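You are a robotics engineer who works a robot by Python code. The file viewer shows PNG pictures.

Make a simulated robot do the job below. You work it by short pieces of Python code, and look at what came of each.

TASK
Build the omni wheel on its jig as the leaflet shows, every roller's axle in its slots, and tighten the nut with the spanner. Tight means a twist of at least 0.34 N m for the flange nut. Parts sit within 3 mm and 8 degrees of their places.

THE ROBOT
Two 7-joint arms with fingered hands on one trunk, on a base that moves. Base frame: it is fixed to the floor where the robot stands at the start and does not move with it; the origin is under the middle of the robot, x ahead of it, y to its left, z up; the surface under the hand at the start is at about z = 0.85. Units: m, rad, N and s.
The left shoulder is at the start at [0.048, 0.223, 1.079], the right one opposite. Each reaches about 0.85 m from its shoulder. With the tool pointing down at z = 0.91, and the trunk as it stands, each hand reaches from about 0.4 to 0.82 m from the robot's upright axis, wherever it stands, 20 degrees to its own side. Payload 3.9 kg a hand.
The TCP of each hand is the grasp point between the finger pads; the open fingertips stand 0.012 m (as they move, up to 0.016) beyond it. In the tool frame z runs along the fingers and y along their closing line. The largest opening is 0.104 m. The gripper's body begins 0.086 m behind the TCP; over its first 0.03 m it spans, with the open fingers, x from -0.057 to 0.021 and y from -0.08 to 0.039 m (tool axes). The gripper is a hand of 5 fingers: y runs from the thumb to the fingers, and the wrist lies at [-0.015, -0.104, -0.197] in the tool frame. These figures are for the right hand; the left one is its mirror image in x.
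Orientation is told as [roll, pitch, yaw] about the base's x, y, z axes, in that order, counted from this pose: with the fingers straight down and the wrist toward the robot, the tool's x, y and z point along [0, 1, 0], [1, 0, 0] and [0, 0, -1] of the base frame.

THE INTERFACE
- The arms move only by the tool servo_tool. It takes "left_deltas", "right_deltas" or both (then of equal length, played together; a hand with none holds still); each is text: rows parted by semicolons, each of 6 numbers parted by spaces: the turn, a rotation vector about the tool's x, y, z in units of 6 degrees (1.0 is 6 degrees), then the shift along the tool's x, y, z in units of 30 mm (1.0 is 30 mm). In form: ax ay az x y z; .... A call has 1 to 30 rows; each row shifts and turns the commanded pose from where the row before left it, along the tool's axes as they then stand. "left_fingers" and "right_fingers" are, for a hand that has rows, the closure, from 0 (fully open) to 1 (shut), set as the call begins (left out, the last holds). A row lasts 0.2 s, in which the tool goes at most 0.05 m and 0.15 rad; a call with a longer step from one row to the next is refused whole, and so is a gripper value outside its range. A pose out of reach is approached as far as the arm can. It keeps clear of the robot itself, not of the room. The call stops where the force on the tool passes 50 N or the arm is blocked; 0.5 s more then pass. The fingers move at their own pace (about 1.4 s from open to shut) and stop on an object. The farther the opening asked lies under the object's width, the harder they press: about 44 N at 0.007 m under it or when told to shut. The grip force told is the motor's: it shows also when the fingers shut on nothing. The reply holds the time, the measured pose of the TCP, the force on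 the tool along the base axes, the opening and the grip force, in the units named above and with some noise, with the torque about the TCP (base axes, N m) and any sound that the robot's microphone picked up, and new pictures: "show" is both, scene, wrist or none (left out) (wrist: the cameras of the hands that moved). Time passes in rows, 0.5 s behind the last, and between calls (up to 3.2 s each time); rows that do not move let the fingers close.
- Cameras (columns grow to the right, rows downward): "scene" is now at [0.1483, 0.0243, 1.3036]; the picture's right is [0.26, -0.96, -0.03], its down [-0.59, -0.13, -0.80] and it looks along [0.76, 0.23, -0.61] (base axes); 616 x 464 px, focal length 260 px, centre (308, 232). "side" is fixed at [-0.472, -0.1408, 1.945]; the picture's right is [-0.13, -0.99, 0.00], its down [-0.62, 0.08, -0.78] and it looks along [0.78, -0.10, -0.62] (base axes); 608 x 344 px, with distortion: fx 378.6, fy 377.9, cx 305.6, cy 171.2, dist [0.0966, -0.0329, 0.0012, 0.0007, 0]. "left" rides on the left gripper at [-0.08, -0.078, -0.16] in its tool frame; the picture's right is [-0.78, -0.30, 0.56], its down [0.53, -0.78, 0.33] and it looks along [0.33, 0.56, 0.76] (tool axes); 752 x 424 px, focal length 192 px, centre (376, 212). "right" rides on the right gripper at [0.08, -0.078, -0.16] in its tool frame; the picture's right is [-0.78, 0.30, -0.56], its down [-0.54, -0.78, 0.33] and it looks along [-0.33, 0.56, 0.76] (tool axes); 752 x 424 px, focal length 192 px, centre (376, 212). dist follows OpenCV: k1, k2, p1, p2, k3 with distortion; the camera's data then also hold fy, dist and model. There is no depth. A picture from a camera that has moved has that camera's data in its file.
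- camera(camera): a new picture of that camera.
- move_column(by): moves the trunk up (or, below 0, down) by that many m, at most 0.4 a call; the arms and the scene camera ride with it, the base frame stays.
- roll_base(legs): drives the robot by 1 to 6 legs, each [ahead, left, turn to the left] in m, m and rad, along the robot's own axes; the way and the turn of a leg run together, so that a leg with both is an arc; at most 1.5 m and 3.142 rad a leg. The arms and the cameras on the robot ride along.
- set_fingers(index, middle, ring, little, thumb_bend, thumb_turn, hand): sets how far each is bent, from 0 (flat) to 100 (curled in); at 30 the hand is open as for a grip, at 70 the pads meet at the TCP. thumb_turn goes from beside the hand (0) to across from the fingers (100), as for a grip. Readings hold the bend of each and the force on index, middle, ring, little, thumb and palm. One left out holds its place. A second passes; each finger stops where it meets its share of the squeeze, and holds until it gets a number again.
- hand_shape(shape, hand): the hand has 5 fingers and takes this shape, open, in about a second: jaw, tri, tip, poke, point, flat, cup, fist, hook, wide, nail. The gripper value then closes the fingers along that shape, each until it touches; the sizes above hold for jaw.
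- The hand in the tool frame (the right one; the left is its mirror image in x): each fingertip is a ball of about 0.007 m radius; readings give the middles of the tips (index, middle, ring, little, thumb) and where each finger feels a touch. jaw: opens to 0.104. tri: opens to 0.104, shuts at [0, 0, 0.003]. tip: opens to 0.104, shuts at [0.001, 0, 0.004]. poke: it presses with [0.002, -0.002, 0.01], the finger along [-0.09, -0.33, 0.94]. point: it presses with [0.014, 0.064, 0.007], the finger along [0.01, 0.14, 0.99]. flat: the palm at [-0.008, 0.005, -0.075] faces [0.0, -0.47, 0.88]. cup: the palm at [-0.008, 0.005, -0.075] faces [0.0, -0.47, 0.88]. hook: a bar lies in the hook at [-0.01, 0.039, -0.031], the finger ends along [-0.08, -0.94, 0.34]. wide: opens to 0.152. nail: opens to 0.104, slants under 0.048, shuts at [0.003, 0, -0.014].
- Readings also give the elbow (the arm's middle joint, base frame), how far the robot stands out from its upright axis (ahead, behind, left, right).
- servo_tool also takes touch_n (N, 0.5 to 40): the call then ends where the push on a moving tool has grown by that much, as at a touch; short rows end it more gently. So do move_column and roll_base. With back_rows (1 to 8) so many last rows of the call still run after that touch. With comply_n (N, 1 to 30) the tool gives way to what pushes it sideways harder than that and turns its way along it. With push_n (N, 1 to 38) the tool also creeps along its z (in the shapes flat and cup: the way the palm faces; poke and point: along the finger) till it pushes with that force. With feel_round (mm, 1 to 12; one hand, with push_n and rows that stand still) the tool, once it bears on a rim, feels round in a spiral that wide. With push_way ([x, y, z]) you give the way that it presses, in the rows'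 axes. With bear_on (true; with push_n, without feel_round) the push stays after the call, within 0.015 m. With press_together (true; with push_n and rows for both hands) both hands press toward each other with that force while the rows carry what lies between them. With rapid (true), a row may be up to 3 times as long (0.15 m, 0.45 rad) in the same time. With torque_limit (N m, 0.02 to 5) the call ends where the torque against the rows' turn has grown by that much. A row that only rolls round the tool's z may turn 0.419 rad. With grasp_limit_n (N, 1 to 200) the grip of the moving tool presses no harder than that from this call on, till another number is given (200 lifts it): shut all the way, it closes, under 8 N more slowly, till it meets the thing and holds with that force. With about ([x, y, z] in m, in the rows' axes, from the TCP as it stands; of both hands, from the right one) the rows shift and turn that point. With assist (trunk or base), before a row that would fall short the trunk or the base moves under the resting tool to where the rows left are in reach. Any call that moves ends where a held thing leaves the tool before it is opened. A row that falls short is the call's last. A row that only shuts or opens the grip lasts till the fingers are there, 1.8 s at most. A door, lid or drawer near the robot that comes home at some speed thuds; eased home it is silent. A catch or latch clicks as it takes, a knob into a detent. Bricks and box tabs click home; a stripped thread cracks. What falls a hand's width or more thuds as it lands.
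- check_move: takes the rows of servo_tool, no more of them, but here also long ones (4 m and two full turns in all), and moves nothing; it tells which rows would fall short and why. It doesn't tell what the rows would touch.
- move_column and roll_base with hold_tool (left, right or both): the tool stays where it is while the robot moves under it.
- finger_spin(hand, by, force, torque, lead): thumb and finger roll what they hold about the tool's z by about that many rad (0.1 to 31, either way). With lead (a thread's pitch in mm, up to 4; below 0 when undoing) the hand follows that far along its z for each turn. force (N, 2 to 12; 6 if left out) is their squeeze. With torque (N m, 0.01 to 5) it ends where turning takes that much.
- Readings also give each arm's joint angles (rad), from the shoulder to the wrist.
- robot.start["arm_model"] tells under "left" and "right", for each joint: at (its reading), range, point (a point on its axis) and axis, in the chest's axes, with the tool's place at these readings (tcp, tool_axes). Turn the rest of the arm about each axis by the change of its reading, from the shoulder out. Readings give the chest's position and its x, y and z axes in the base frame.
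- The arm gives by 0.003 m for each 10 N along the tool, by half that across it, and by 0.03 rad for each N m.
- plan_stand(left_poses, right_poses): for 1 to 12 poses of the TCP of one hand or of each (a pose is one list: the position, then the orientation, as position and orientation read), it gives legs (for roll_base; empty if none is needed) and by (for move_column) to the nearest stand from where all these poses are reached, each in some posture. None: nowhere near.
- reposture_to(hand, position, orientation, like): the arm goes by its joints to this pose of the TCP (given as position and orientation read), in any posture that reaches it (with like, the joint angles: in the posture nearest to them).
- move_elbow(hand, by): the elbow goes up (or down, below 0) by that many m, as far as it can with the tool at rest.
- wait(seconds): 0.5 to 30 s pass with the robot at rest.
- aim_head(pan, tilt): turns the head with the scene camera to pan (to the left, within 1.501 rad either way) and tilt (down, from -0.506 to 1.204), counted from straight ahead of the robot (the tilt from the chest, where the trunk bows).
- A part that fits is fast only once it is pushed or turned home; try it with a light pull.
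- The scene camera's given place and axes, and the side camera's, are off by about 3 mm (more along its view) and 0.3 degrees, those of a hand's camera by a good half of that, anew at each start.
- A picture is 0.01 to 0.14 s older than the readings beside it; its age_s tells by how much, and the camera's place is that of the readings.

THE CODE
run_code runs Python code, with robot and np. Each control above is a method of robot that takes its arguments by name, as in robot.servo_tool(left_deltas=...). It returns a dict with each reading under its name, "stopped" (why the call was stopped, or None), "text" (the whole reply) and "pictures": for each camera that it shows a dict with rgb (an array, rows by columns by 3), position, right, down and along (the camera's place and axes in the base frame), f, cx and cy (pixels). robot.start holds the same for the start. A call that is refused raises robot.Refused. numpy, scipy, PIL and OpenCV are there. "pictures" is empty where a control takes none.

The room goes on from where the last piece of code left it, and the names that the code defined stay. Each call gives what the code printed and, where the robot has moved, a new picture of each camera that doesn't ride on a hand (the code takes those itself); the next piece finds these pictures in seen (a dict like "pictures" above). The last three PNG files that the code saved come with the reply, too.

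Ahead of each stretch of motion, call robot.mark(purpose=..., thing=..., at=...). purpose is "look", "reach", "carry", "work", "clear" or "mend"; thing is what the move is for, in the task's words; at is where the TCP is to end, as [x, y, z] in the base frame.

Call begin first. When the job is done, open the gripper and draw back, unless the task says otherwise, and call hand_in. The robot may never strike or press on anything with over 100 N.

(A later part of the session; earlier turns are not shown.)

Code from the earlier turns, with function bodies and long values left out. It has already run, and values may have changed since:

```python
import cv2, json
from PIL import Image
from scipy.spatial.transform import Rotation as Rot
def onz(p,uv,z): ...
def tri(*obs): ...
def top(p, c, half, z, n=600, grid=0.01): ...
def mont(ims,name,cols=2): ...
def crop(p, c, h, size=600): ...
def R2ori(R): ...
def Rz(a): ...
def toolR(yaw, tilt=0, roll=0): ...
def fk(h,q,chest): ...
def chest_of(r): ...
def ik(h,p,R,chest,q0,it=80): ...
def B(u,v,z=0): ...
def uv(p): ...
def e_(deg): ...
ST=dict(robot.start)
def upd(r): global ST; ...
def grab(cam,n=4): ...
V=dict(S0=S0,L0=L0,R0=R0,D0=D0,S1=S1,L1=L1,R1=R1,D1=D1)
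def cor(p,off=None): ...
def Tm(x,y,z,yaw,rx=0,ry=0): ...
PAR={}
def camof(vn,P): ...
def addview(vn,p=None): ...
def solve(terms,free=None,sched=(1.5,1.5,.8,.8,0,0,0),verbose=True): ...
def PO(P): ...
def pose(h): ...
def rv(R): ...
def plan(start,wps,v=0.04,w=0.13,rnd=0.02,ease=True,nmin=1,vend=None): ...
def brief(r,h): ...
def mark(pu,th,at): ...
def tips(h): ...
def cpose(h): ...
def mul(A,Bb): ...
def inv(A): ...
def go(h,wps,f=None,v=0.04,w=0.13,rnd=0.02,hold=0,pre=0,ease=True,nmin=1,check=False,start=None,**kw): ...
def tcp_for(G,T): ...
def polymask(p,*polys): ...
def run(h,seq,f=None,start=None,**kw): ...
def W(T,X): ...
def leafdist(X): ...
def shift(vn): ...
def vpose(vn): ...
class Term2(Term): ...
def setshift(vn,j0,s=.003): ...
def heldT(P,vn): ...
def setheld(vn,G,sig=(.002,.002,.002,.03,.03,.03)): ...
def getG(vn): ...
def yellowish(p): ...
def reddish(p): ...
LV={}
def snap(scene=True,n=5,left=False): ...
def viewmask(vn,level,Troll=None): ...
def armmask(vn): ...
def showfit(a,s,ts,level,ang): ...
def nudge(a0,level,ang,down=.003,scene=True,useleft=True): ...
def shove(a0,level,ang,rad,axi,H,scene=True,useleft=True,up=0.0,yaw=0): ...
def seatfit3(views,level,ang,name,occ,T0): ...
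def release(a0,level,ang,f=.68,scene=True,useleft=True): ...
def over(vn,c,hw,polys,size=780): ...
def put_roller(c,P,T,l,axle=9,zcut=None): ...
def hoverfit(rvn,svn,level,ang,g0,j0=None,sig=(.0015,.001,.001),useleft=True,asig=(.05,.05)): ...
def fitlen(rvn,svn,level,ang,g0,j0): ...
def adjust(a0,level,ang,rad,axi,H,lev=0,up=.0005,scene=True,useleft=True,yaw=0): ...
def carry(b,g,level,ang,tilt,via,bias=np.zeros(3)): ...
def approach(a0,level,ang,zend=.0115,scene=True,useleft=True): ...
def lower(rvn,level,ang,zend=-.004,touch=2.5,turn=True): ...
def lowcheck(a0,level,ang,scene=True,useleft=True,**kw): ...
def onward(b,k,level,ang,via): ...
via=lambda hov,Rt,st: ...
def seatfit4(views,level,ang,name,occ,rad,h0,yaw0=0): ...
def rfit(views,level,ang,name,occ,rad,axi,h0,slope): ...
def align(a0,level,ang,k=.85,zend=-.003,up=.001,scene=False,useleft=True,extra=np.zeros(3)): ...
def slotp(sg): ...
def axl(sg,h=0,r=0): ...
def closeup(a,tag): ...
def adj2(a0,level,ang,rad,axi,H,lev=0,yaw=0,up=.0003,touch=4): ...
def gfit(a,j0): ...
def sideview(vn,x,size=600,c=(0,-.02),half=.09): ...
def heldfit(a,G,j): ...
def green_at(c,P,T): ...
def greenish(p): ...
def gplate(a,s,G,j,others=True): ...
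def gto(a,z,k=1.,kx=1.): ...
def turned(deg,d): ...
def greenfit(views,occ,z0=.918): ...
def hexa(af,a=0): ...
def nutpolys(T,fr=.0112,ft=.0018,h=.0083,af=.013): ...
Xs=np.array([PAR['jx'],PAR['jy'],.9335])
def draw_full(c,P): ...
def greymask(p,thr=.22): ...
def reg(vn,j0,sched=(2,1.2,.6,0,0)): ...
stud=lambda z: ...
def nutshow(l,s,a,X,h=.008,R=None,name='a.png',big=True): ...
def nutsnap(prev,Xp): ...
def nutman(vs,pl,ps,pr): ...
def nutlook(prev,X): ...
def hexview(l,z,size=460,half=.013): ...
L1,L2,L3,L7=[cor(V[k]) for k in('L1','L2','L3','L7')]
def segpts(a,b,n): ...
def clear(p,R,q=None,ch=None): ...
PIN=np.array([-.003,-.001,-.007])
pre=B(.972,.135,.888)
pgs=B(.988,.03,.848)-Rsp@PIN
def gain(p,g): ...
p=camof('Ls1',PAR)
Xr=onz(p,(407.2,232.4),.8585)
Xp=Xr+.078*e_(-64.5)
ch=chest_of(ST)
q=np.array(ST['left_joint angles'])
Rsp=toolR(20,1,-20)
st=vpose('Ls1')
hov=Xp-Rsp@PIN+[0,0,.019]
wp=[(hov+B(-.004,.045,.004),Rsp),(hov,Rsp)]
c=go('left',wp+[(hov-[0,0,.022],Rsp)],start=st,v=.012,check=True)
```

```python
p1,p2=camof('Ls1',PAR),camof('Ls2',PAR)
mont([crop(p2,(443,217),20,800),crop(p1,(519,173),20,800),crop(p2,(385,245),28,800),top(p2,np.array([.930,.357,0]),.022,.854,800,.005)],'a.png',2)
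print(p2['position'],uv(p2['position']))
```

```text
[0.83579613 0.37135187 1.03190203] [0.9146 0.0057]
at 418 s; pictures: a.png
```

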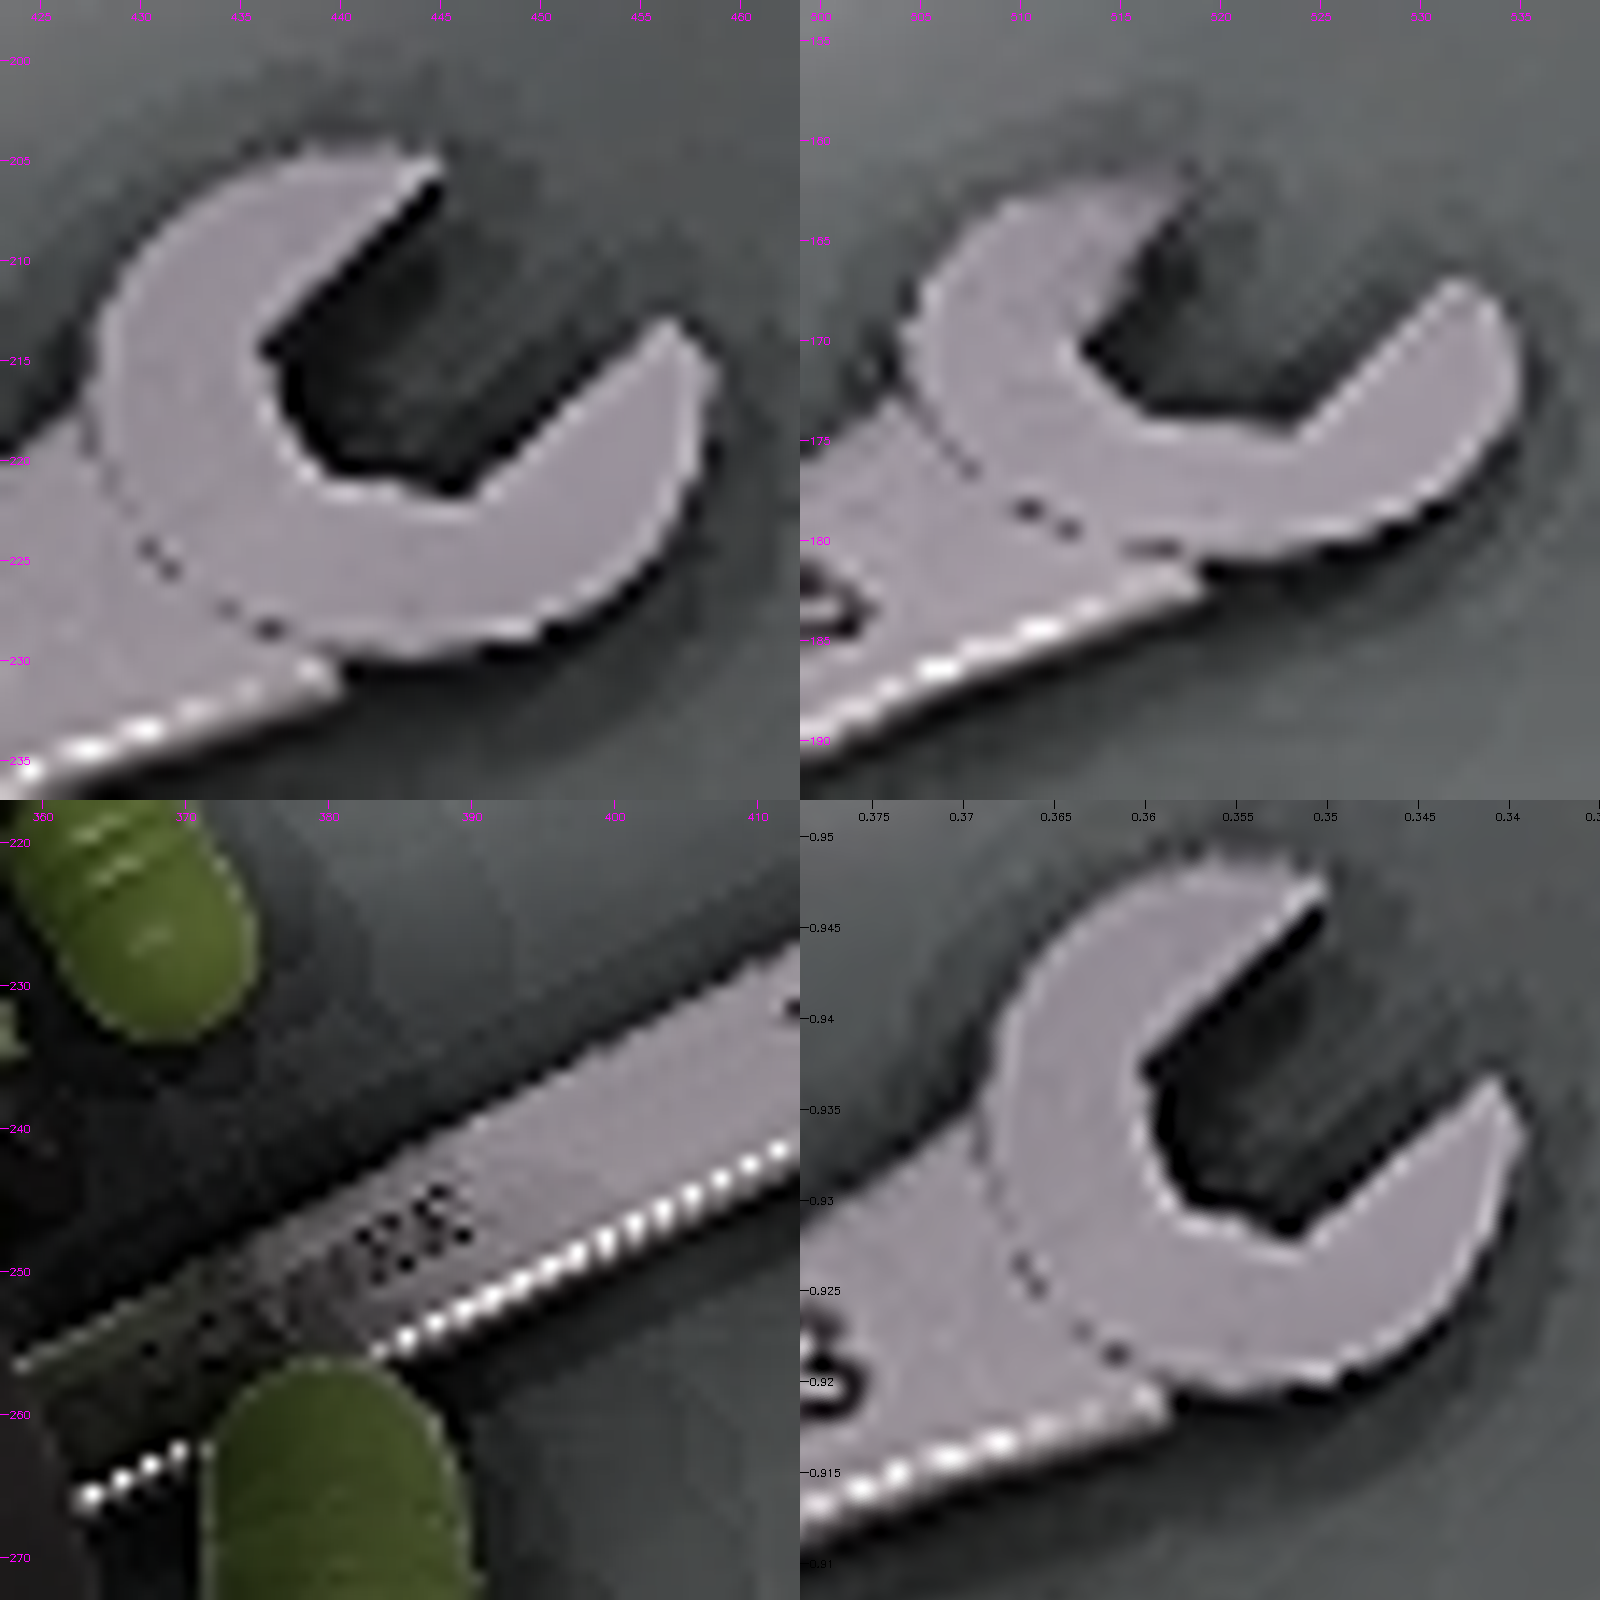

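```python
for a1,a2 in[((513.0,170.3),(436.0,214.4)),((524.0,174.9),(446.5,222.0)),((531.9,166.7),(456.3,212.7)),((519.3,182.6),(440.3,231.4))]:
    print(tri((p1,a1),(p2,a2)))
print('corner',onz(p1,(483.6,250.2),.85), onz(p2,(386.7,316.7),.85) )
T=vpose('Ls2')
for z in(.853,.855):
    e1=[onz(p2,q_,z) for q_ in[(360,255.7),(390,239.9)]]; e2=[onz(p2,q_,z) for q_ in[(363.5,266.2),(392,252.7)]]
    c0,c1=(e1[0]+e2[0])/2,(e1[1]+e2[1])/2; d=(c1-c0)/np.linalg.norm(c1-c0); n=np.cross([0,0,1],d)
    pin=W(T,PIN); print(z,'dir',np.degrees(np.arctan2(d[1],d[0])).round(1),'width',((e1[0]-e2[0])@n*1e3).round(1),((e1[1]-e2[1])@n*1e3).round(1),'handle-pinch across',((c0-pin)@n*1e3).round(1),'pinch z',pin[2].round(4),'from ring',((pin-Xr)@d).round(4))
```

```text
(array([0.938 , 0.36  , 0.8522]), [[-0.2, -0.2], [0.2, 0.3]])
(array([0.9287, 0.3512, 0.8519]), [[0.0, 0.0], [-0.0, -0.0]])
(array([0.9378, 0.3408, 0.853 ]), [[0.1, 0.1], [-0.1, -0.2]])
(array([0.9197, 0.3583, 0.8508]), [[0.1, 0.1], [-0.1, -0.1]])
corner [0.84329854 0.41280695 0.85      ] [0.84459557 0.41151633 0.85      ]
0.853 dir -65.4 width 11.8 13.2 handle-pinch across 0.1 pinch z 0.8645 from ring 0.0799
0.855 dir -65.4 width 11.6 13.1 handle-pinch across -0.8 pinch z 0.8645 from ring 0.0799
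at 418 s; pictures: none, as the robot has not moved
```

```python
st=vpose('Ls2')
run('left',[(st[0]-[0,0,z],st[1]) for z in(.003,.007,.0105,.0125,.014,.0155,.017,.0185,.02)],start=st,touch_n=3)
print(tips('left'),ST.get('left_touch'))
addview('Ls3',grab('left',12)); setshift('Ls3',shift('Ls2'))
mont([crop(cor(V['Ls3']),(385,245),36,700),crop(cor(V['Ls3']),(420,225),70,700)],'a.png',2)
```

```text
t 419.8 stop stopped in row 8 (left hand): the force on the tool changed by as much as was asked; the commanded pose now lies on the row's line, as far along as the tool got | p [0.9017 0.4196 0.8443] uv [0.9943 0.0235] ori [-19.9  -0.8  20. ] | F [0.2, 0.6, 1.4] T [-0.02, 0.04, -0.02] w 0.0257 g 0.2 ff [0.1, 0.0, 0.0, 0.0, 1.6, 0.0]
   > left_touch: [-, -, -, -, [0.0019, -0.0234, -0.007]]
   > left joints allow a turn about the tool's z of: [0.698, -1.047]
   > stopped in row 8 (left hand): the force on the tool changed by as much as was asked; the commanded pose now lies on the row's line, as far along as the tool got
   cam [0.9019 0.419  0.8459] err mm [-0.9  1.3  9. ] deg [ 0.   -0.05  0.13] | cam-read [ 0.2 -0.6  1.6] chest [0.1918, 0.0442, 1.0831]
[[-0.0017  0.0205 -0.014 ]
 [ 0.0079 -0.0048 -0.0482]
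 [ 0.0252 -0.0071 -0.0555]
 [ 0.0371 -0.0085 -0.0618]
 [-0.0014 -0.0209 -0.0159]] [None, None, None, None, [0.0019, -0.0234, -0.007]]
at 420 s; pictures: scene, side, a.png
```

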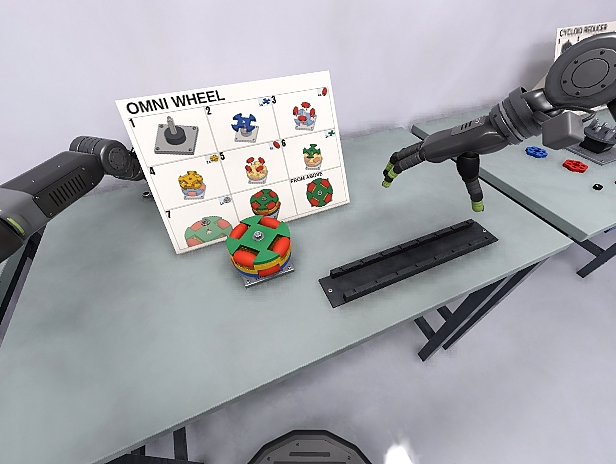

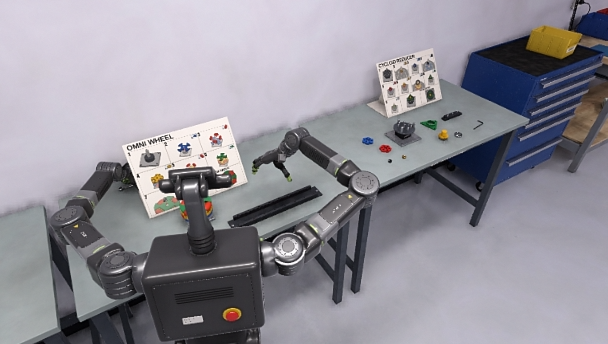

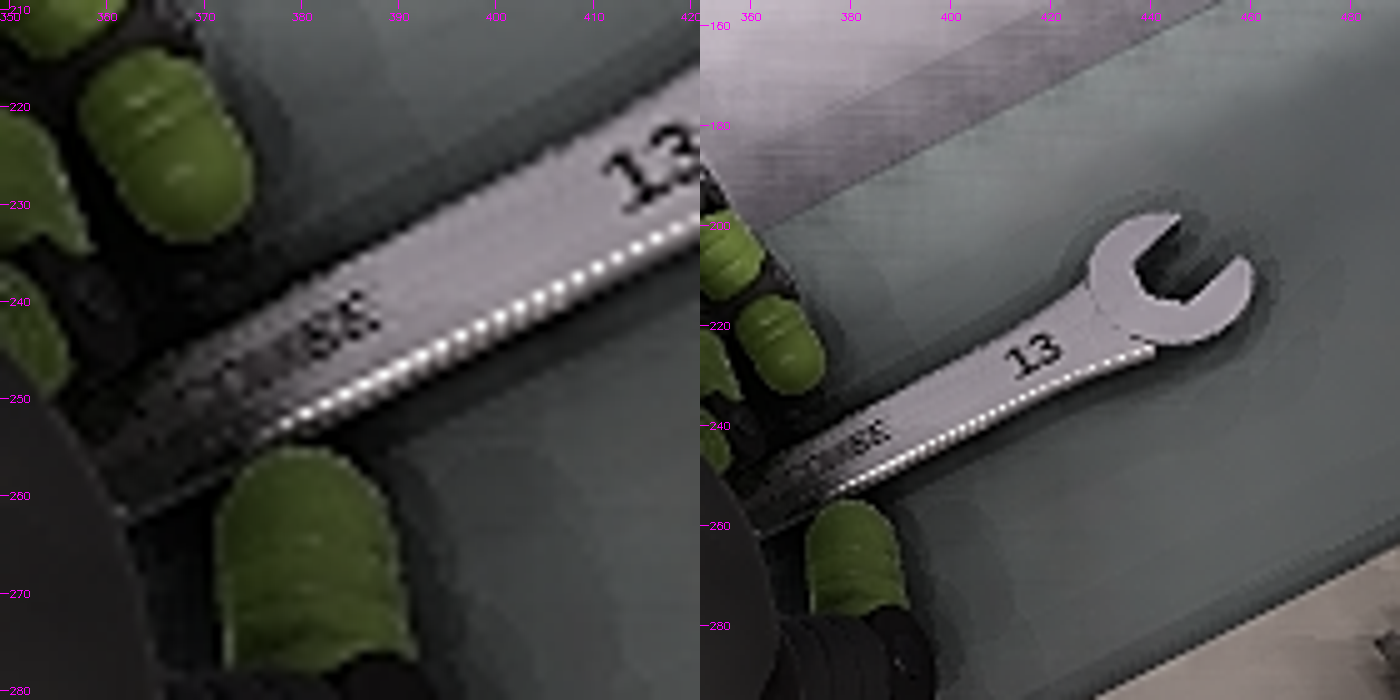

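```python
R_=cpose('left')[1]; pw=[float(x) for x in R_.T@np.array([0,0,-1.])]
r=upd(robot.servo_tool(left_deltas='0.17 0 0 0.004 0 0.012; 0 0 0 0 0 0; 0 0 0 0 0 0',push_n=3,push_way=pw)); brief(r,'left')
r=upd(robot.servo_tool(left_deltas='; '.join(['0 0 0 0 0 0']*5),left_fingers=1.0,grasp_limit_n=10,push_n=3,push_way=pw)); brief(r,'left'); print(tips('left'))
addview('Ls4',grab('left',12)); setshift('Ls4',shift('Ls2'))
mont([crop(cor(V['Ls4']),(385,245),36,700),crop(cor(V['Ls4']),(420,225),70,700)],'a.png',2)
```

```text
t 420.5 stop None | p [0.9029 0.4185 0.8446] uv [0.9949 0.022 ] ori [-20.3   0.   19.4] | F [0.1, 1.4, 4.2] T [0.0, 0.09, -0.04] w 0.0253 g 0.0 ff [0.0, 0.0, 0.0, 0.0, 2.9, 0.1]
   > left_mean force: [0.02, 0.34, 2.62]
   > left_touch: [-, -, -, -, [0.0033, -0.0234, -0.0073]]
   > right_mean force: [-0.2, 0.14, 0.11]
   > left joints allow a turn about the tool's z of: [0.698, -1.047]
t 422.3 stop None | p [0.9021 0.4177 0.8431] uv [0.9939 0.0216] ori [-20.1  -0.1  19.4] | F [-1.4, 0.1, 3.4] T [0.0, -0.02, 0.01] w 0.008 g 5.5 ff [5.1, 0.1, 0.0, 0.0, 6.6, 0.0]
   > left_mean force: [-0.57, 0.06, 3.11]
   > left_touch: [[-0.0054, 0.0046, -0.0093], -, -, -, [-0.0019, -0.0091, -0.0102]]
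   > right_mean force: [0.03, -0.09, -0.09]
   > left joints allow a turn about the tool's z of: [0.698, -1.047]
[[-0.0032  0.0092 -0.0122]
 [ 0.0079 -0.0044 -0.0528]
 [ 0.0251 -0.0054 -0.061 ]
 [ 0.0362 -0.0067 -0.0656]
 [-0.0025 -0.014  -0.0149]]
at 422 s; pictures: scene, side, a.png
```

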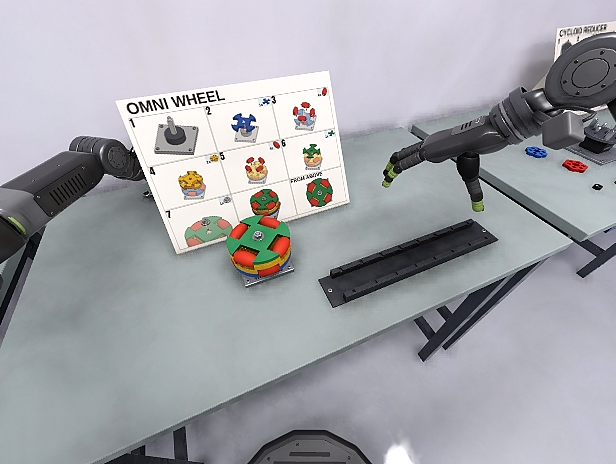

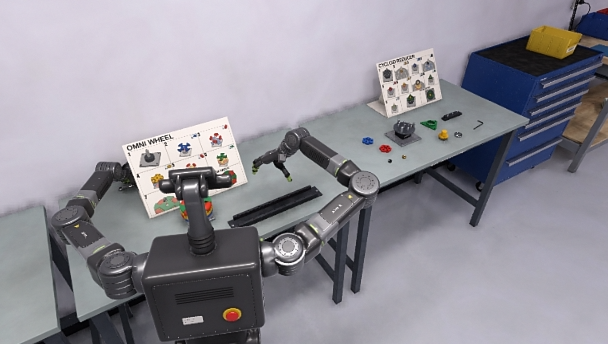

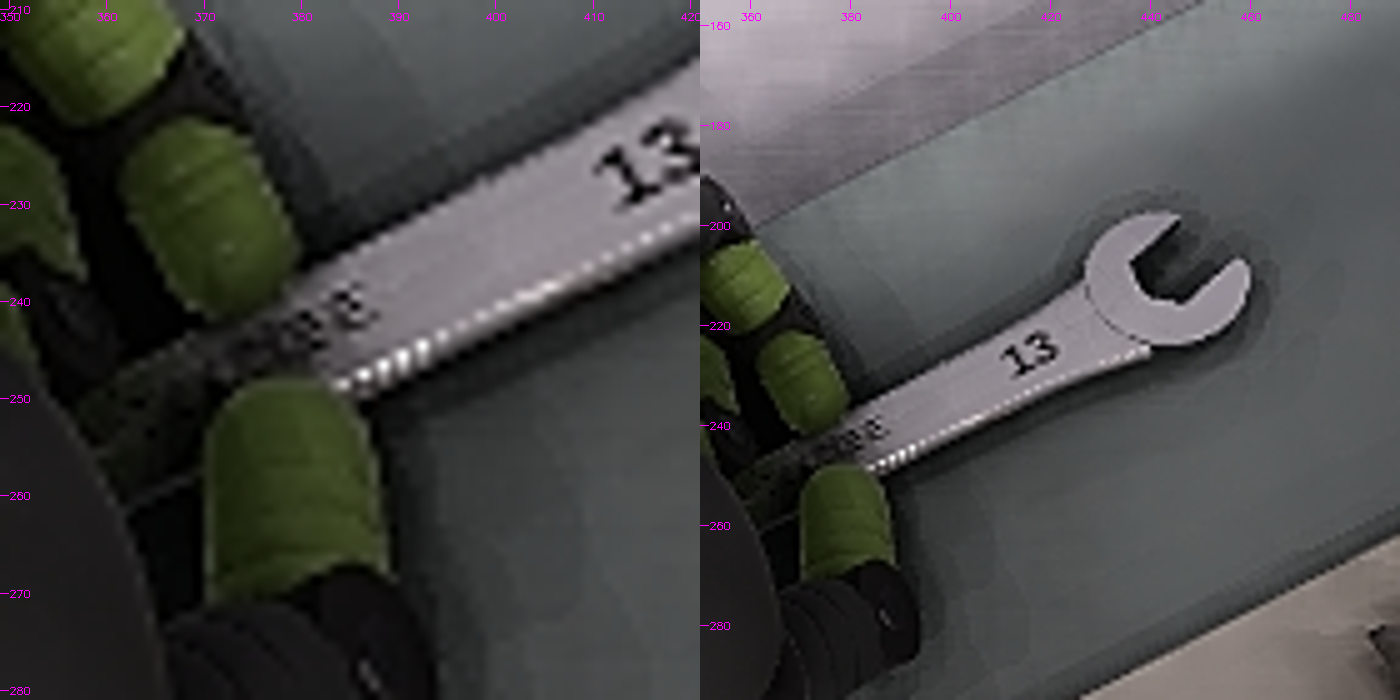

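```python
st=vpose('Ls4'); Tsp0=st; mark('carry','spanner',np.r_[Xs[:2]+.075*e_(130)[:2],.925])
run('left',[(st[0]+[0,0,z],st[1]) for z in(.003,.007,.011,.013,.013,.013)],start=st)
print(tips('left'),ST.get('left_touch'))
addview('Ls5',grab('left',12)); setshift('Ls5',shift('Ls2')); addview('Ss5',grab('scene',8))
mont([crop(cor(V['Ls5']),(385,245),36,600),crop(cor(V['Ls5']),(420,225),70,600),crop(V['Ss5'],(148,190),16,600)],'a.png',3)
```

```text
t 423.8 stop None | p [0.9007 0.4192 0.8568] uv [0.9932 0.0235] ori [-20.1  -0.1  19.4] | F [-0.6, 0.3, 0.0] T [0.0, 0.0, 0.01] w 0.0071 g 10.3 ff [7.8, 0.0, 0.1, 0.0, 8.1, 0.0]
   > left_mean force: [0.1, -0.05, -0.89]
   > left_touch: [[-0.0005, 0.0049, -0.0084], -, -, -, [-0.0023, -0.0093, -0.0087]]
   > right_mean force: [0.08, -0.21, 0.05]
   > left joints allow a turn about the tool's z of: [0.698, -1.047]
   cam [0.9014 0.4171 0.8571] err mm [-0.2 -0.9  0.3] deg [ 0.02 -0.09 -0.08] | cam-read [ 0.7 -2.1  0.3] chest [0.1927, 0.0424, 1.0833]
[[-0.0032  0.0092 -0.0122]
 [ 0.0078 -0.0016 -0.0576]
 [ 0.0249 -0.0036 -0.0656]
 [ 0.0375 -0.0041 -0.0706]
 [-0.0025 -0.014  -0.0149]] [[-0.0005, 0.0049, -0.0084], None, None, None, [-0.0023, -0.0093, -0.0087]]
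at 424 s; pictures: scene, side, a.png
```

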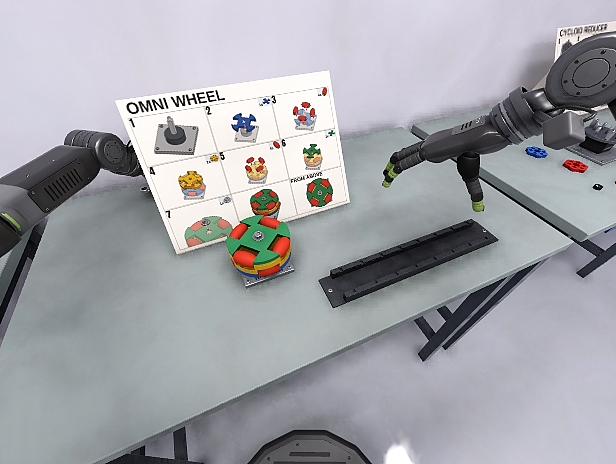

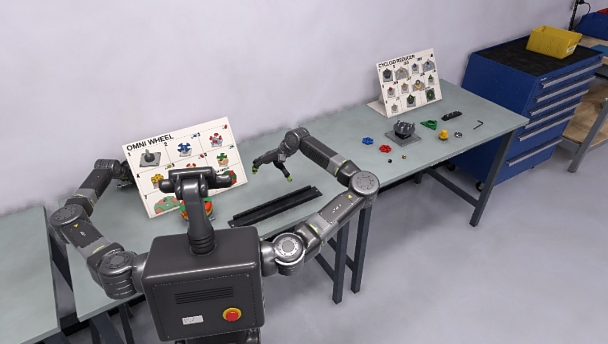

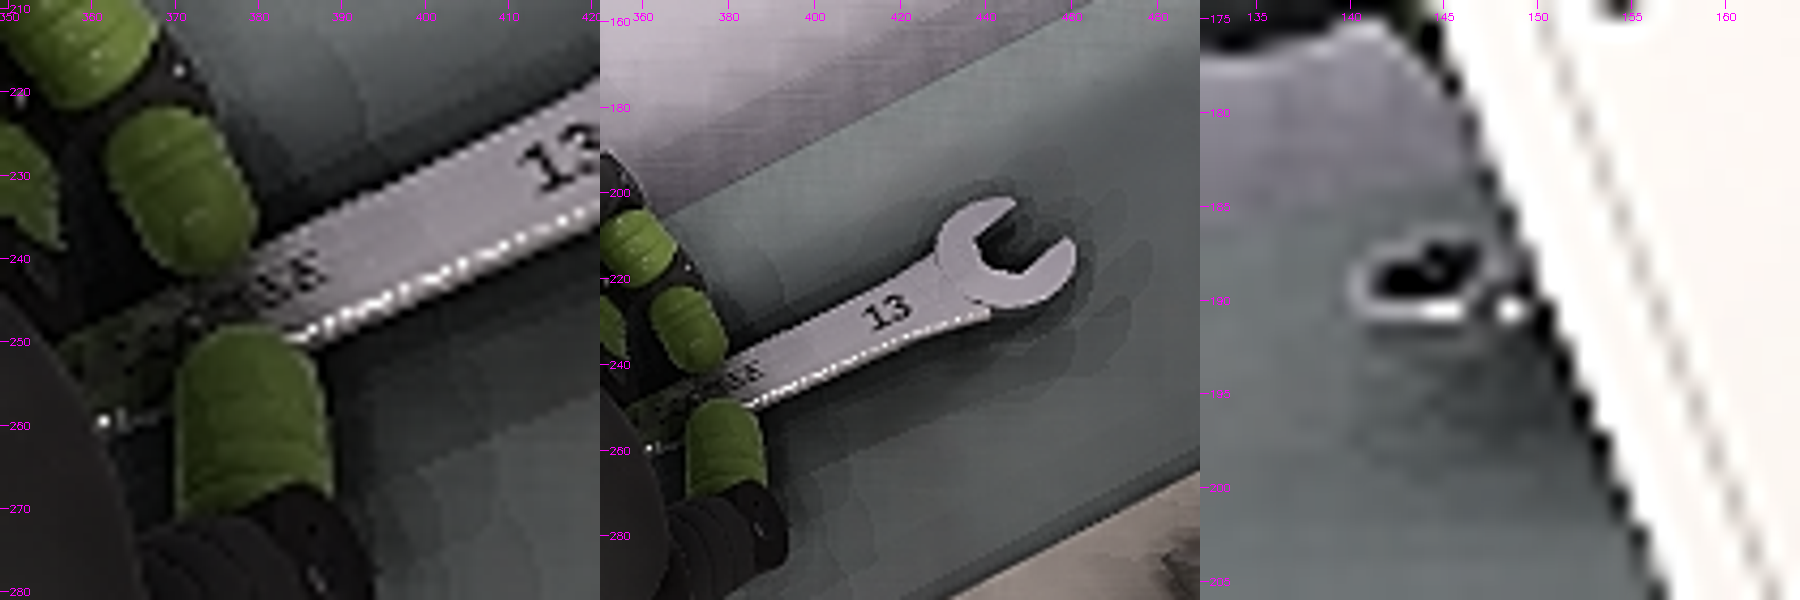

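```python
# spanner frame: origin = nut centre when fully home, on the head's top face; x = jaw direction
p2=camof('Ls2',PAR); ZT=.8535
P2=lambda q_: onz(p2,q_,ZT)
A_,B_,C_,D_=P2((436.0,214.4)),P2((446.5,222.0)),P2((445.0,205.7)),P2((456.3,212.7))
dj=(C_-A_)+(D_-B_); ja_=np.arctan2(dj[1],dj[0]); O_=(A_+B_)/2+.00385*e_(np.degrees(ja_)); Tsp=(O_,Rz(ja_)); print(np.degrees(ja_),O_,np.linalg.norm(A_-B_))
outl=[(445.0,205.7),(436.0,214.4),(439.0,220.6),(446.5,222.0),(456.3,212.7),(458.7,215.5),(458.2,220),(456.6,223.6),(453.5,226.8),(450,228.9),(445,230.1),(440.3,230.2),(440.2,231.4),(423,236.8),(410,243.0),(392,252.9),(378,259.6),(374,248.4),(390,239.9),(413,226.4),(423,219.7),(427.3,216.8),(427.8,213),(429.8,209.6),(433,206.6),(437,204.7),(441,204.2),(444.7,204.6)]
SPO=np.array([W(inv(Tsp),P2(q_))[:2] for q_ in outl]); print((SPO*1e3).round(1).tolist())
if np.sum(SPO[:,0]*np.roll(SPO[:,1],-1)-SPO[:,1]*np.roll(SPO[:,0],-1))<0: SPO=SPO[::-1].copy()
RINGC=W(inv(Tsp),Xr); print('ring in spanner frame',RINGC)
def span_at(c,P,T): c.prism(T,SPO,-.0055,0,15,16)
# in-hand pose
Gs0=mul(inv(vpose('Ls4')),Tsp); G0R=Gs0[1]
def spanfit(vn,G,sig=(.004,.004,.003,.05,.06,.08)):
    setheld(vn,G,sig); X=W(heldT(PAR,vn),np.c_[SPO,np.zeros(len(SPO))])
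    t=Term2(vn,lambda c,P:span_at(c,P,heldT(P,vn)),X,occl=polymask(V[vn],[(0,0),(392,0),(392,424),(0,424)]))
    solve([t],free=lambda n:n[:-1]==vn,sched=(3,2,1.2,.6,0,0),verbose=lambda n:n[:-1]==vn); return t
t4=spanfit('Ls4',Gs0); G4=getG('Ls4'); t5=spanfit('Ls5',G4); Gs=getG('Ls5'); T=heldT(PAR,'Ls5')
print('head',T[0],'jaw dir',np.degrees(np.arctan2(T[1][1,0],T[1][0,0])),'normal',T[1][:,2].round(3),'G',Gs[0])
mont([t4.show(700),t5.show(700)],'a.png',2)
ch=chest_of(ST); q=np.array(ST['left_joint angles'])
for jd in(-66.5,-46,-26,-6.5,-26,-46,-66.5,-80):
    tt=tcp_for(Gs,Tm(Xs[0],Xs[1],.9335,np.radians(jd))); q,e,m=ik('left',tt[0],tt[1],ch,q,40); print(jd,tt[0].round(3),np.degrees(R2ori(tt[1])).round(1),round(e,4),round(m,2),q.round(2),fk('left',q,ch)[2][3].round(2))
```

```text
-47.87665332833508 [0.935337   0.35294253 0.8535    ] 0.013090019866944679
[[9.8, 6.7], [-3.9, 6.5], [-7.3, -0.3], [-3.8, -6.5], [10.3, -6.7], [9.3, -10.3], [5.0, -13.1], [0.9, -14.5], [-3.6, -14.6], [-7.5, -13.7], [-11.5, -11.2], [-14.5, -8.1], [-15.6, -8.8], [-30.8, -0.9], [-44.1, 3.6], [-63.5, 8.9], [-77.9, 13.7], [-73.4, 25.6], [-55.7, 20.4], [-29.3, 14.1], [-17.0, 12.0], [-11.6, 11.1], [-7.9, 13.8], [-3.6, 15.0], [1.3, 15.0], [5.6, 13.5], [8.7, 10.9], [10.7, 7.8]]
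ring in spanner frame [-0.14652319  0.04068773  0.005     ]
Ls4a 0.0093(10.7); Ls4r -0.0082(16.0); Ls4s 0.0002(20.1); Ls4x -0.0707(0.2); Ls4y 0.0090(0.3); Ls4z 0.0172(0.7)
Ls5a 0.0578(17.6); Ls5r 0.0226(27.7); Ls5s -0.0450(30.7); Ls5x -0.0703(0.3); Ls5y 0.0095(0.5); Ls5z 0.0224(1.1)
head [0.9360483  0.35117706 0.85992794] jaw dir -51.499883777701356 normal [-0.014  0.043  0.999] G [-0.07032848  0.00947005  0.02237967]
-66.5 [0.641 0.219 0.933] [-17.6  -0.1   4.4] 0.0 0.26 [ 1.68  1.09 -1.4   2.25  1.12 -1.23  1.39] [0.39 0.55 1.08]
-46 [0.616 0.209 0.933] [-17.6  -0.1  24.9] 0.0 0.12 [ 1.77  0.96 -1.48  2.39  1.   -1.56  1.93] [0.42 0.53 1.09]
-26 [0.597 0.192 0.933] [-17.6  -0.1  44.9] 0.0 0.11 [ 2.01  0.72 -1.72  2.4   1.13 -1.76  2.51] [0.47 0.47 1.15]
-6.5 [0.585 0.17  0.933] [-17.6  -0.1  64.4] 0.0 0.02 [ 2.22  0.43 -1.91  2.29  1.43 -1.75  2.98] [0.49 0.39 1.22]
-26 [0.597 0.192 0.933] [-17.6  -0.1  44.9] 0.0 0.11 [ 2.07  0.71 -1.79  2.4   1.15 -1.71  2.53] [0.47 0.47 1.17]
-46 [0.616 0.209 0.933] [-17.6  -0.1  24.9] 0.0 0.12 [ 1.89  0.96 -1.62  2.39  1.02 -1.49  1.98] [0.42 0.53 1.12]
-66.5 [0.641 0.219 0.933] [-17.6  -0.1   4.4] 0.0 0.26 [ 1.74  1.09 -1.47  2.25  1.12 -1.2   1.41] [0.39 0.55 1.09]
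-80 [0.658 0.221 0.933] [-17.6  -0.1  -9.1] 0.0 0.4 [ 1.65  1.1  -1.37  2.11  1.29 -1.08  1.01] [0.39 0.55 1.07]
at 424 s; pictures: a.png
```

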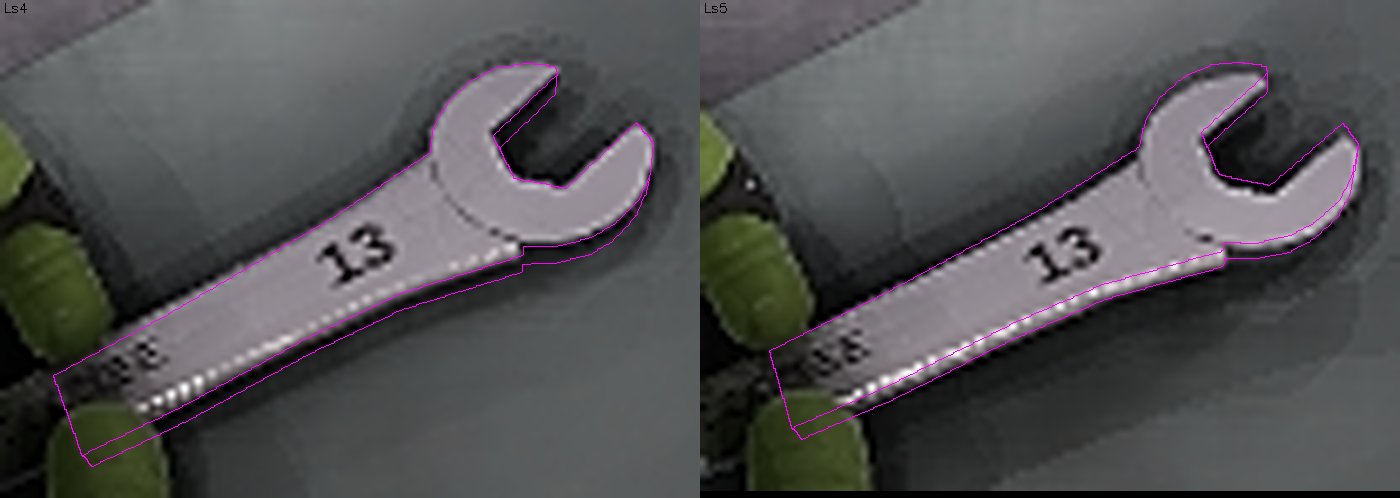

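```python
def span_at(c,P,T): c.poly([W(T,np.c_[SPO,np.zeros(len(SPO))])],15)
def spanfit(vn,G,sig=(.004,.004,.004,.05,.06,.08),sched=(3,2,1.2,.6,0,0)):
    setheld(vn,G,sig); X=W(heldT(PAR,vn),np.c_[SPO,np.zeros(len(SPO))])
    t=Term2(vn,lambda c,P:span_at(c,P,heldT(P,vn)),X,occl=polymask(V[vn],[(0,0),(392,0),(392,424),(0,424)]))
    solve([t],free=lambda n:n[:-1]==vn,sched=sched,verbose=lambda n:n[:-1]==vn); return t
t4=spanfit('Ls4',Gs0); t5=spanfit('Ls5',Gs); Gs=getG('Ls5'); T=heldT(PAR,'Ls5')
print('head',T[0],'jaw dir',np.degrees(np.arctan2(T[1][1,0],T[1][0,0])),'normal',T[1][:,2].round(3),'G',Gs[0],'pinch in spanner frame',W(inv(Gs),np.array([-.0015,-.002,-.0085])))
mont([t4.show(700),t5.show(700)],'b.png',2)
JD=-66.5
def sptarget(jd,back,z,pitch=0,G=None):
    # pitch>0: handle up
    hd=e_(jd+165); Rp=Rot.from_rotvec(np.cross(hd,[0,0,1])*np.radians(pitch)).as_matrix()
    return tcp_for(G or Gs,(np.r_[Xs[:2],z]-back*e_(jd),Rp@Rz(np.radians(jd))))
st=vpose('Ls5'); hov=sptarget(JD,.028,.946,2)
Rm=lambda k: Rot.from_rotvec(rv(hov[1]@st[1].T)*k).as_matrix()@st[1]
wp=[(st[0]+B(-.008,.07,.011),st[1]),(B(.94,.175,.895),st[1]),(B(.80,.178,.945),Rm(.4)),(B(.69,.09,.96),Rm(.9)),hov]
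ch=chest_of(ST); q=np.array(ST['left_joint angles'])
for p_,R_ in plan(st,wp,.026,.1,.025):
    q,e,m=ik('left',p_,R_,ch,q,20); Th=mul((p_,R_),Gs); print(np.round(clear(p_,R_,q,ch)[0],3),(leafdist(Th[0])[0]-.015).round(3),Th[0][2].round(3),end=' | ')
c=go('left',wp,start=st,v=.026,w=.1,rnd=.025,check=True)
```

```text
Ls4a -0.0202(9.2); Ls4r 0.0248(14.4); Ls4s 0.0231(15.2); Ls4x -0.0706(0.2); Ls4y 0.0086(0.4); Ls4z 0.0163(0.9)
Ls5a 0.0390(15.2); Ls5r 0.0196(18.4); Ls5s -0.0181(28.2); Ls5x -0.0698(0.3); Ls5y 0.0077(0.5); Ls5z 0.0223(0.9)
head [0.9341717  0.35102916 0.85979776] jaw dir -50.440023797159434 normal [-0.003  0.018  1.   ] G [-0.06982886  0.00765108  0.02233304] pinch in spanner frame [-0.07343887  0.01660078  0.00661814]
[0.024 0.014 0.049] 0.196 0.862 | [0.02  0.017 0.071] 0.193 0.866 | [0.023 0.021 0.094] 0.188 0.87 | [0.033 0.03  0.115] 0.178 0.876 | [0.049 0.042 0.135] 0.165 0.883 | [0.07  0.054 0.157] 0.154 0.89 | [0.09  0.068 0.177] 0.144 0.898 | [0.101 0.089 0.187] 0.125 0.906 | [0.113 0.113 0.195] 0.102 0.914 | [0.128 0.137 0.205] 0.081 0.923 | [0.137 0.162 0.217] 0.063 0.931 | [0.134 0.186 0.23 ] 0.052 0.939 | [0.126 0.209 0.24 ] 0.046 0.946 | [0.109 0.23  0.241] 0.039 0.949 | [0.093 0.25  0.242] 0.042 0.952 | [0.081 0.27  0.244] 0.054 0.954 | [0.076 0.29  0.248] 0.073 0.957 | [0.077 0.309 0.252] 0.092 0.959 | [0.074 0.319 0.248] 0.102 0.958 | [0.071 0.322 0.238] 0.104 0.955 | [0.072 0.324 0.229] 0.106 0.952 | [0.074 0.327 0.223] 0.108 0.949 | [0.075 0.328 0.22 ] 0.109 0.947 | [0.075 0.329 0.219] 0.109 0.946 | 24 rows: every row is in reach
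left fingertips at the last pose, as now bent (base frame): [[0.643, 0.246, 0.958], [0.63, 0.269, 0.998], [0.627, 0.287, 0.999], [0.625, 0.3, 1.001], [0.619, 0.246, 0.96]]
at 424 s; pictures: scene, side, b.png
```

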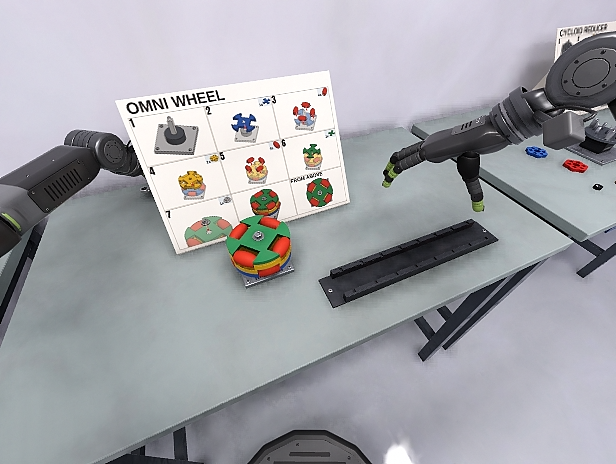

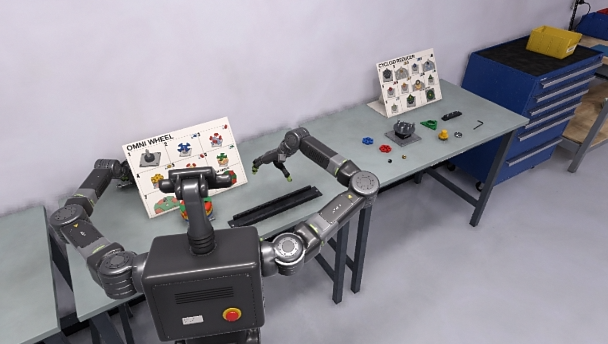

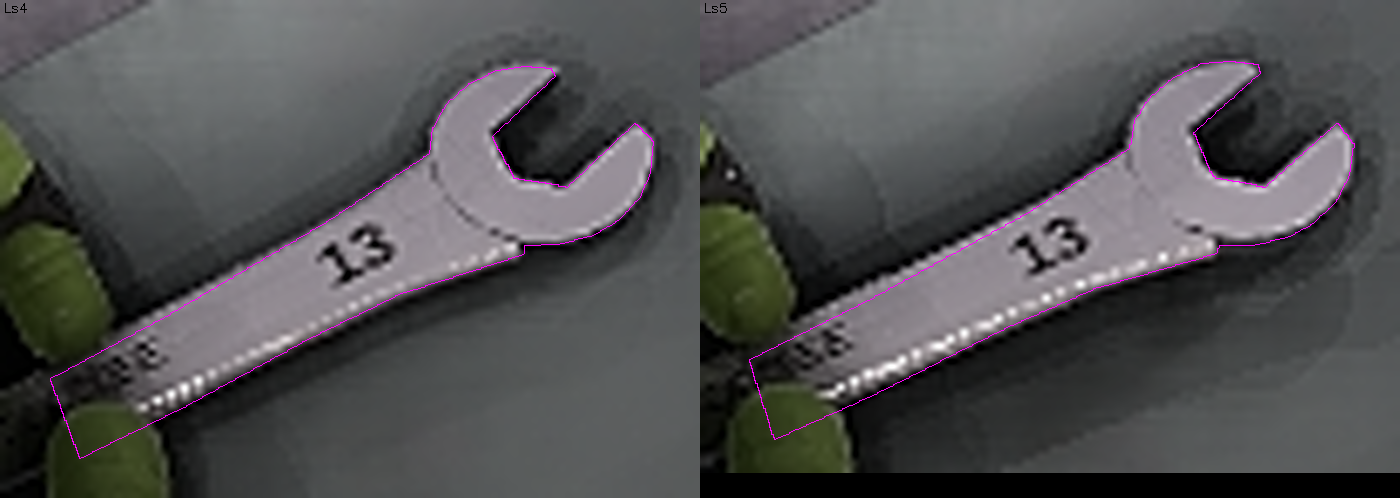

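```python
import inspect
print(pose('left'))
print(st)
for w_ in wp: print(w_[0] if isinstance(w_,(tuple,list)) else w_)
print(hov)
```

```text
(array([0.9007, 0.4192, 0.8568]), array([[-0.31194447,  0.94308721,  0.11522658],
       [ 0.88570135,  0.332544  , -0.32395618],
       [-0.34383684,  0.001     , -0.93902888]]))
(array([0.90258905, 0.41755461, 0.85659239]), array([[-3.11980332e-01,  9.43026622e-01,  1.15624662e-01],
       [ 8.84877859e-01,  3.32716740e-01, -3.26022615e-01],
       [-3.45918266e-01,  6.01059434e-04, -9.38264457e-01]]))
[0.86723371 0.47849721 0.86759239]
[0.79131989 0.53669157 0.895     ]
[0.66182806 0.48339179 0.945     ]
[0.59625887 0.35871348 0.96      ]
[0.63282069 0.24466023 0.94667872]
(array([0.63282069, 0.24466023, 0.94667872]), array([[-0.05579126,  0.9982699 ,  0.01856187],
       [ 0.95365947,  0.05878499, -0.2950897 ],
       [-0.29567033,  0.00123828, -0.95528924]]))
at 424 s; pictures: none, as the robot has not moved
```

```python
mark('carry','spanner',hov[0])
r=go('left',wp,start=st,v=.026,w=.1,rnd=.025,hold=1,touch_n=None) if False else go('left',wp,start=st,v=.026,w=.1,rnd=.025,hold=1)
print(r['text'])
a,b=snap(); print(a,b,LV[a])
from PIL import Image
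Image.fromarray(np.asarray(V[a]['rgb'],np.uint8)).resize((1504,848),Image.BICUBIC).save('r.png')
Image.fromarray(np.asarray(V[LV[a]]['rgb'],np.uint8)).resize((1504,848),Image.BICUBIC).save('l.png')
```

```text
t 429.3 stop None | p [0.6331 0.245  0.9434] uv [ 0.6782 -0.029 ] ori [-16.9   0.1   3.4] | F [0.2, 0.8, -0.9] T [-0.02, 0.01, -0.04] w 0.0071 g 10.1 ff [8.6, 0.1, 0.1, 0.1, 9.0, 0.0]
   > left_touch: [[-0.0009, 0.0049, -0.0079], -, -, -, [-0.002, -0.0088, -0.0089]]
   > left joints allow a turn about the tool's z of: [3.84, -1.92]
   cam [0.6323 0.2436 0.9444] err mm [-0.6 -1.1 -2.3] deg [ 0.17  0.31 -0.02] | read err [ 2.2 -1.3 -3.5] cam-read [-0.8 -1.4  1. ] q [1.665, 1.166, -1.342, 2.258, 1.189, -1.232, 1.286]
time: 429.3
left_position: [0.6331, 0.245, 0.9434]
left_orientation: [-0.295, 0.002, 0.06]
left_contact_force: [0.2, 0.8, -0.9]
left_torque: [-0.02, 0.01, -0.04]
left_gripper_width: 0.0071
left_gripper_force: 10.1
left_shape: nail
left_bend: [74.0, 100.0, 100.0, 100.0, 50.0, 100.0]
left_finger forces: [8.6, 0.1, 0.1, 0.1, 9.0, 0.0]
left_fingertips: [[-0.0034, 0.0102, -0.0134], [0.0078, -0.0016, -0.0576], [0.0249, -0.0036, -0.0656], [0.0375, -0.0041, -0.0706], [-0.0025, -0.014, -0.0149]]
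left_touch: [[-0.0009, 0.0049, -0.0079], -, -, -, [-0.002, -0.0088, -0.0089]]
left_joint angles: [1.665, 1.166, -1.342, 2.258, 1.189, -1.232, 1.286]
left_elbow: [0.3653, 0.5657, 1.0797]
right_position: [0.6861, -0.1547, 1.0003]
right_orientation: [0.008, 0.006, 1.092]
right_contact_force: [0.0, 0.0, 0.4]
right_torque: [0.01, 0.0, -0.03]
right_gripper_width: 0.135
right_gripper_force: 0.1
right_shape: wide
right_bend: [22.0, 22.0, 20.0, 12.0, 0.0, 100.0]
right_finger forces: [0.0, 0.0, 0.0, 0.0, 0.1, 0.0]
right_fingertips: [[0.0053, 0.0735, -0.0068], [-0.0114, 0.074, -0.0055], [-0.0279, 0.0747, -0.0088], [-0.0431, 0.0706, -0.0299], [0.0004, -0.0756, -0.0081]]
right_joint angles: [1.984, 1.005, -1.578, 1.723, 1.981, -1.173, -0.358]
right_elbow: [0.4248, -0.439, 1.133]
left joints allow a turn about the tool's z of: [3.84, -1.92]
trunk travel left (down, up): [-0.2, 0.192]
robot x, y, heading: [0.1832, 0.0453, 0.021]
stands out: [0.582, 0.414, 0.585, 0.556]
chest position: [0.1906, 0.0426, 1.0841]
chest axes: [[0.9912, 0.0181, -0.1311], [-0.0183, 0.9998, -0.0001], [0.1311, 0.0025, 0.9914]]
head pan, tilt: [0.002, 0.681]
R95 S95 L95w
at 429 s; pictures: scene, side, r.png, l.png
```

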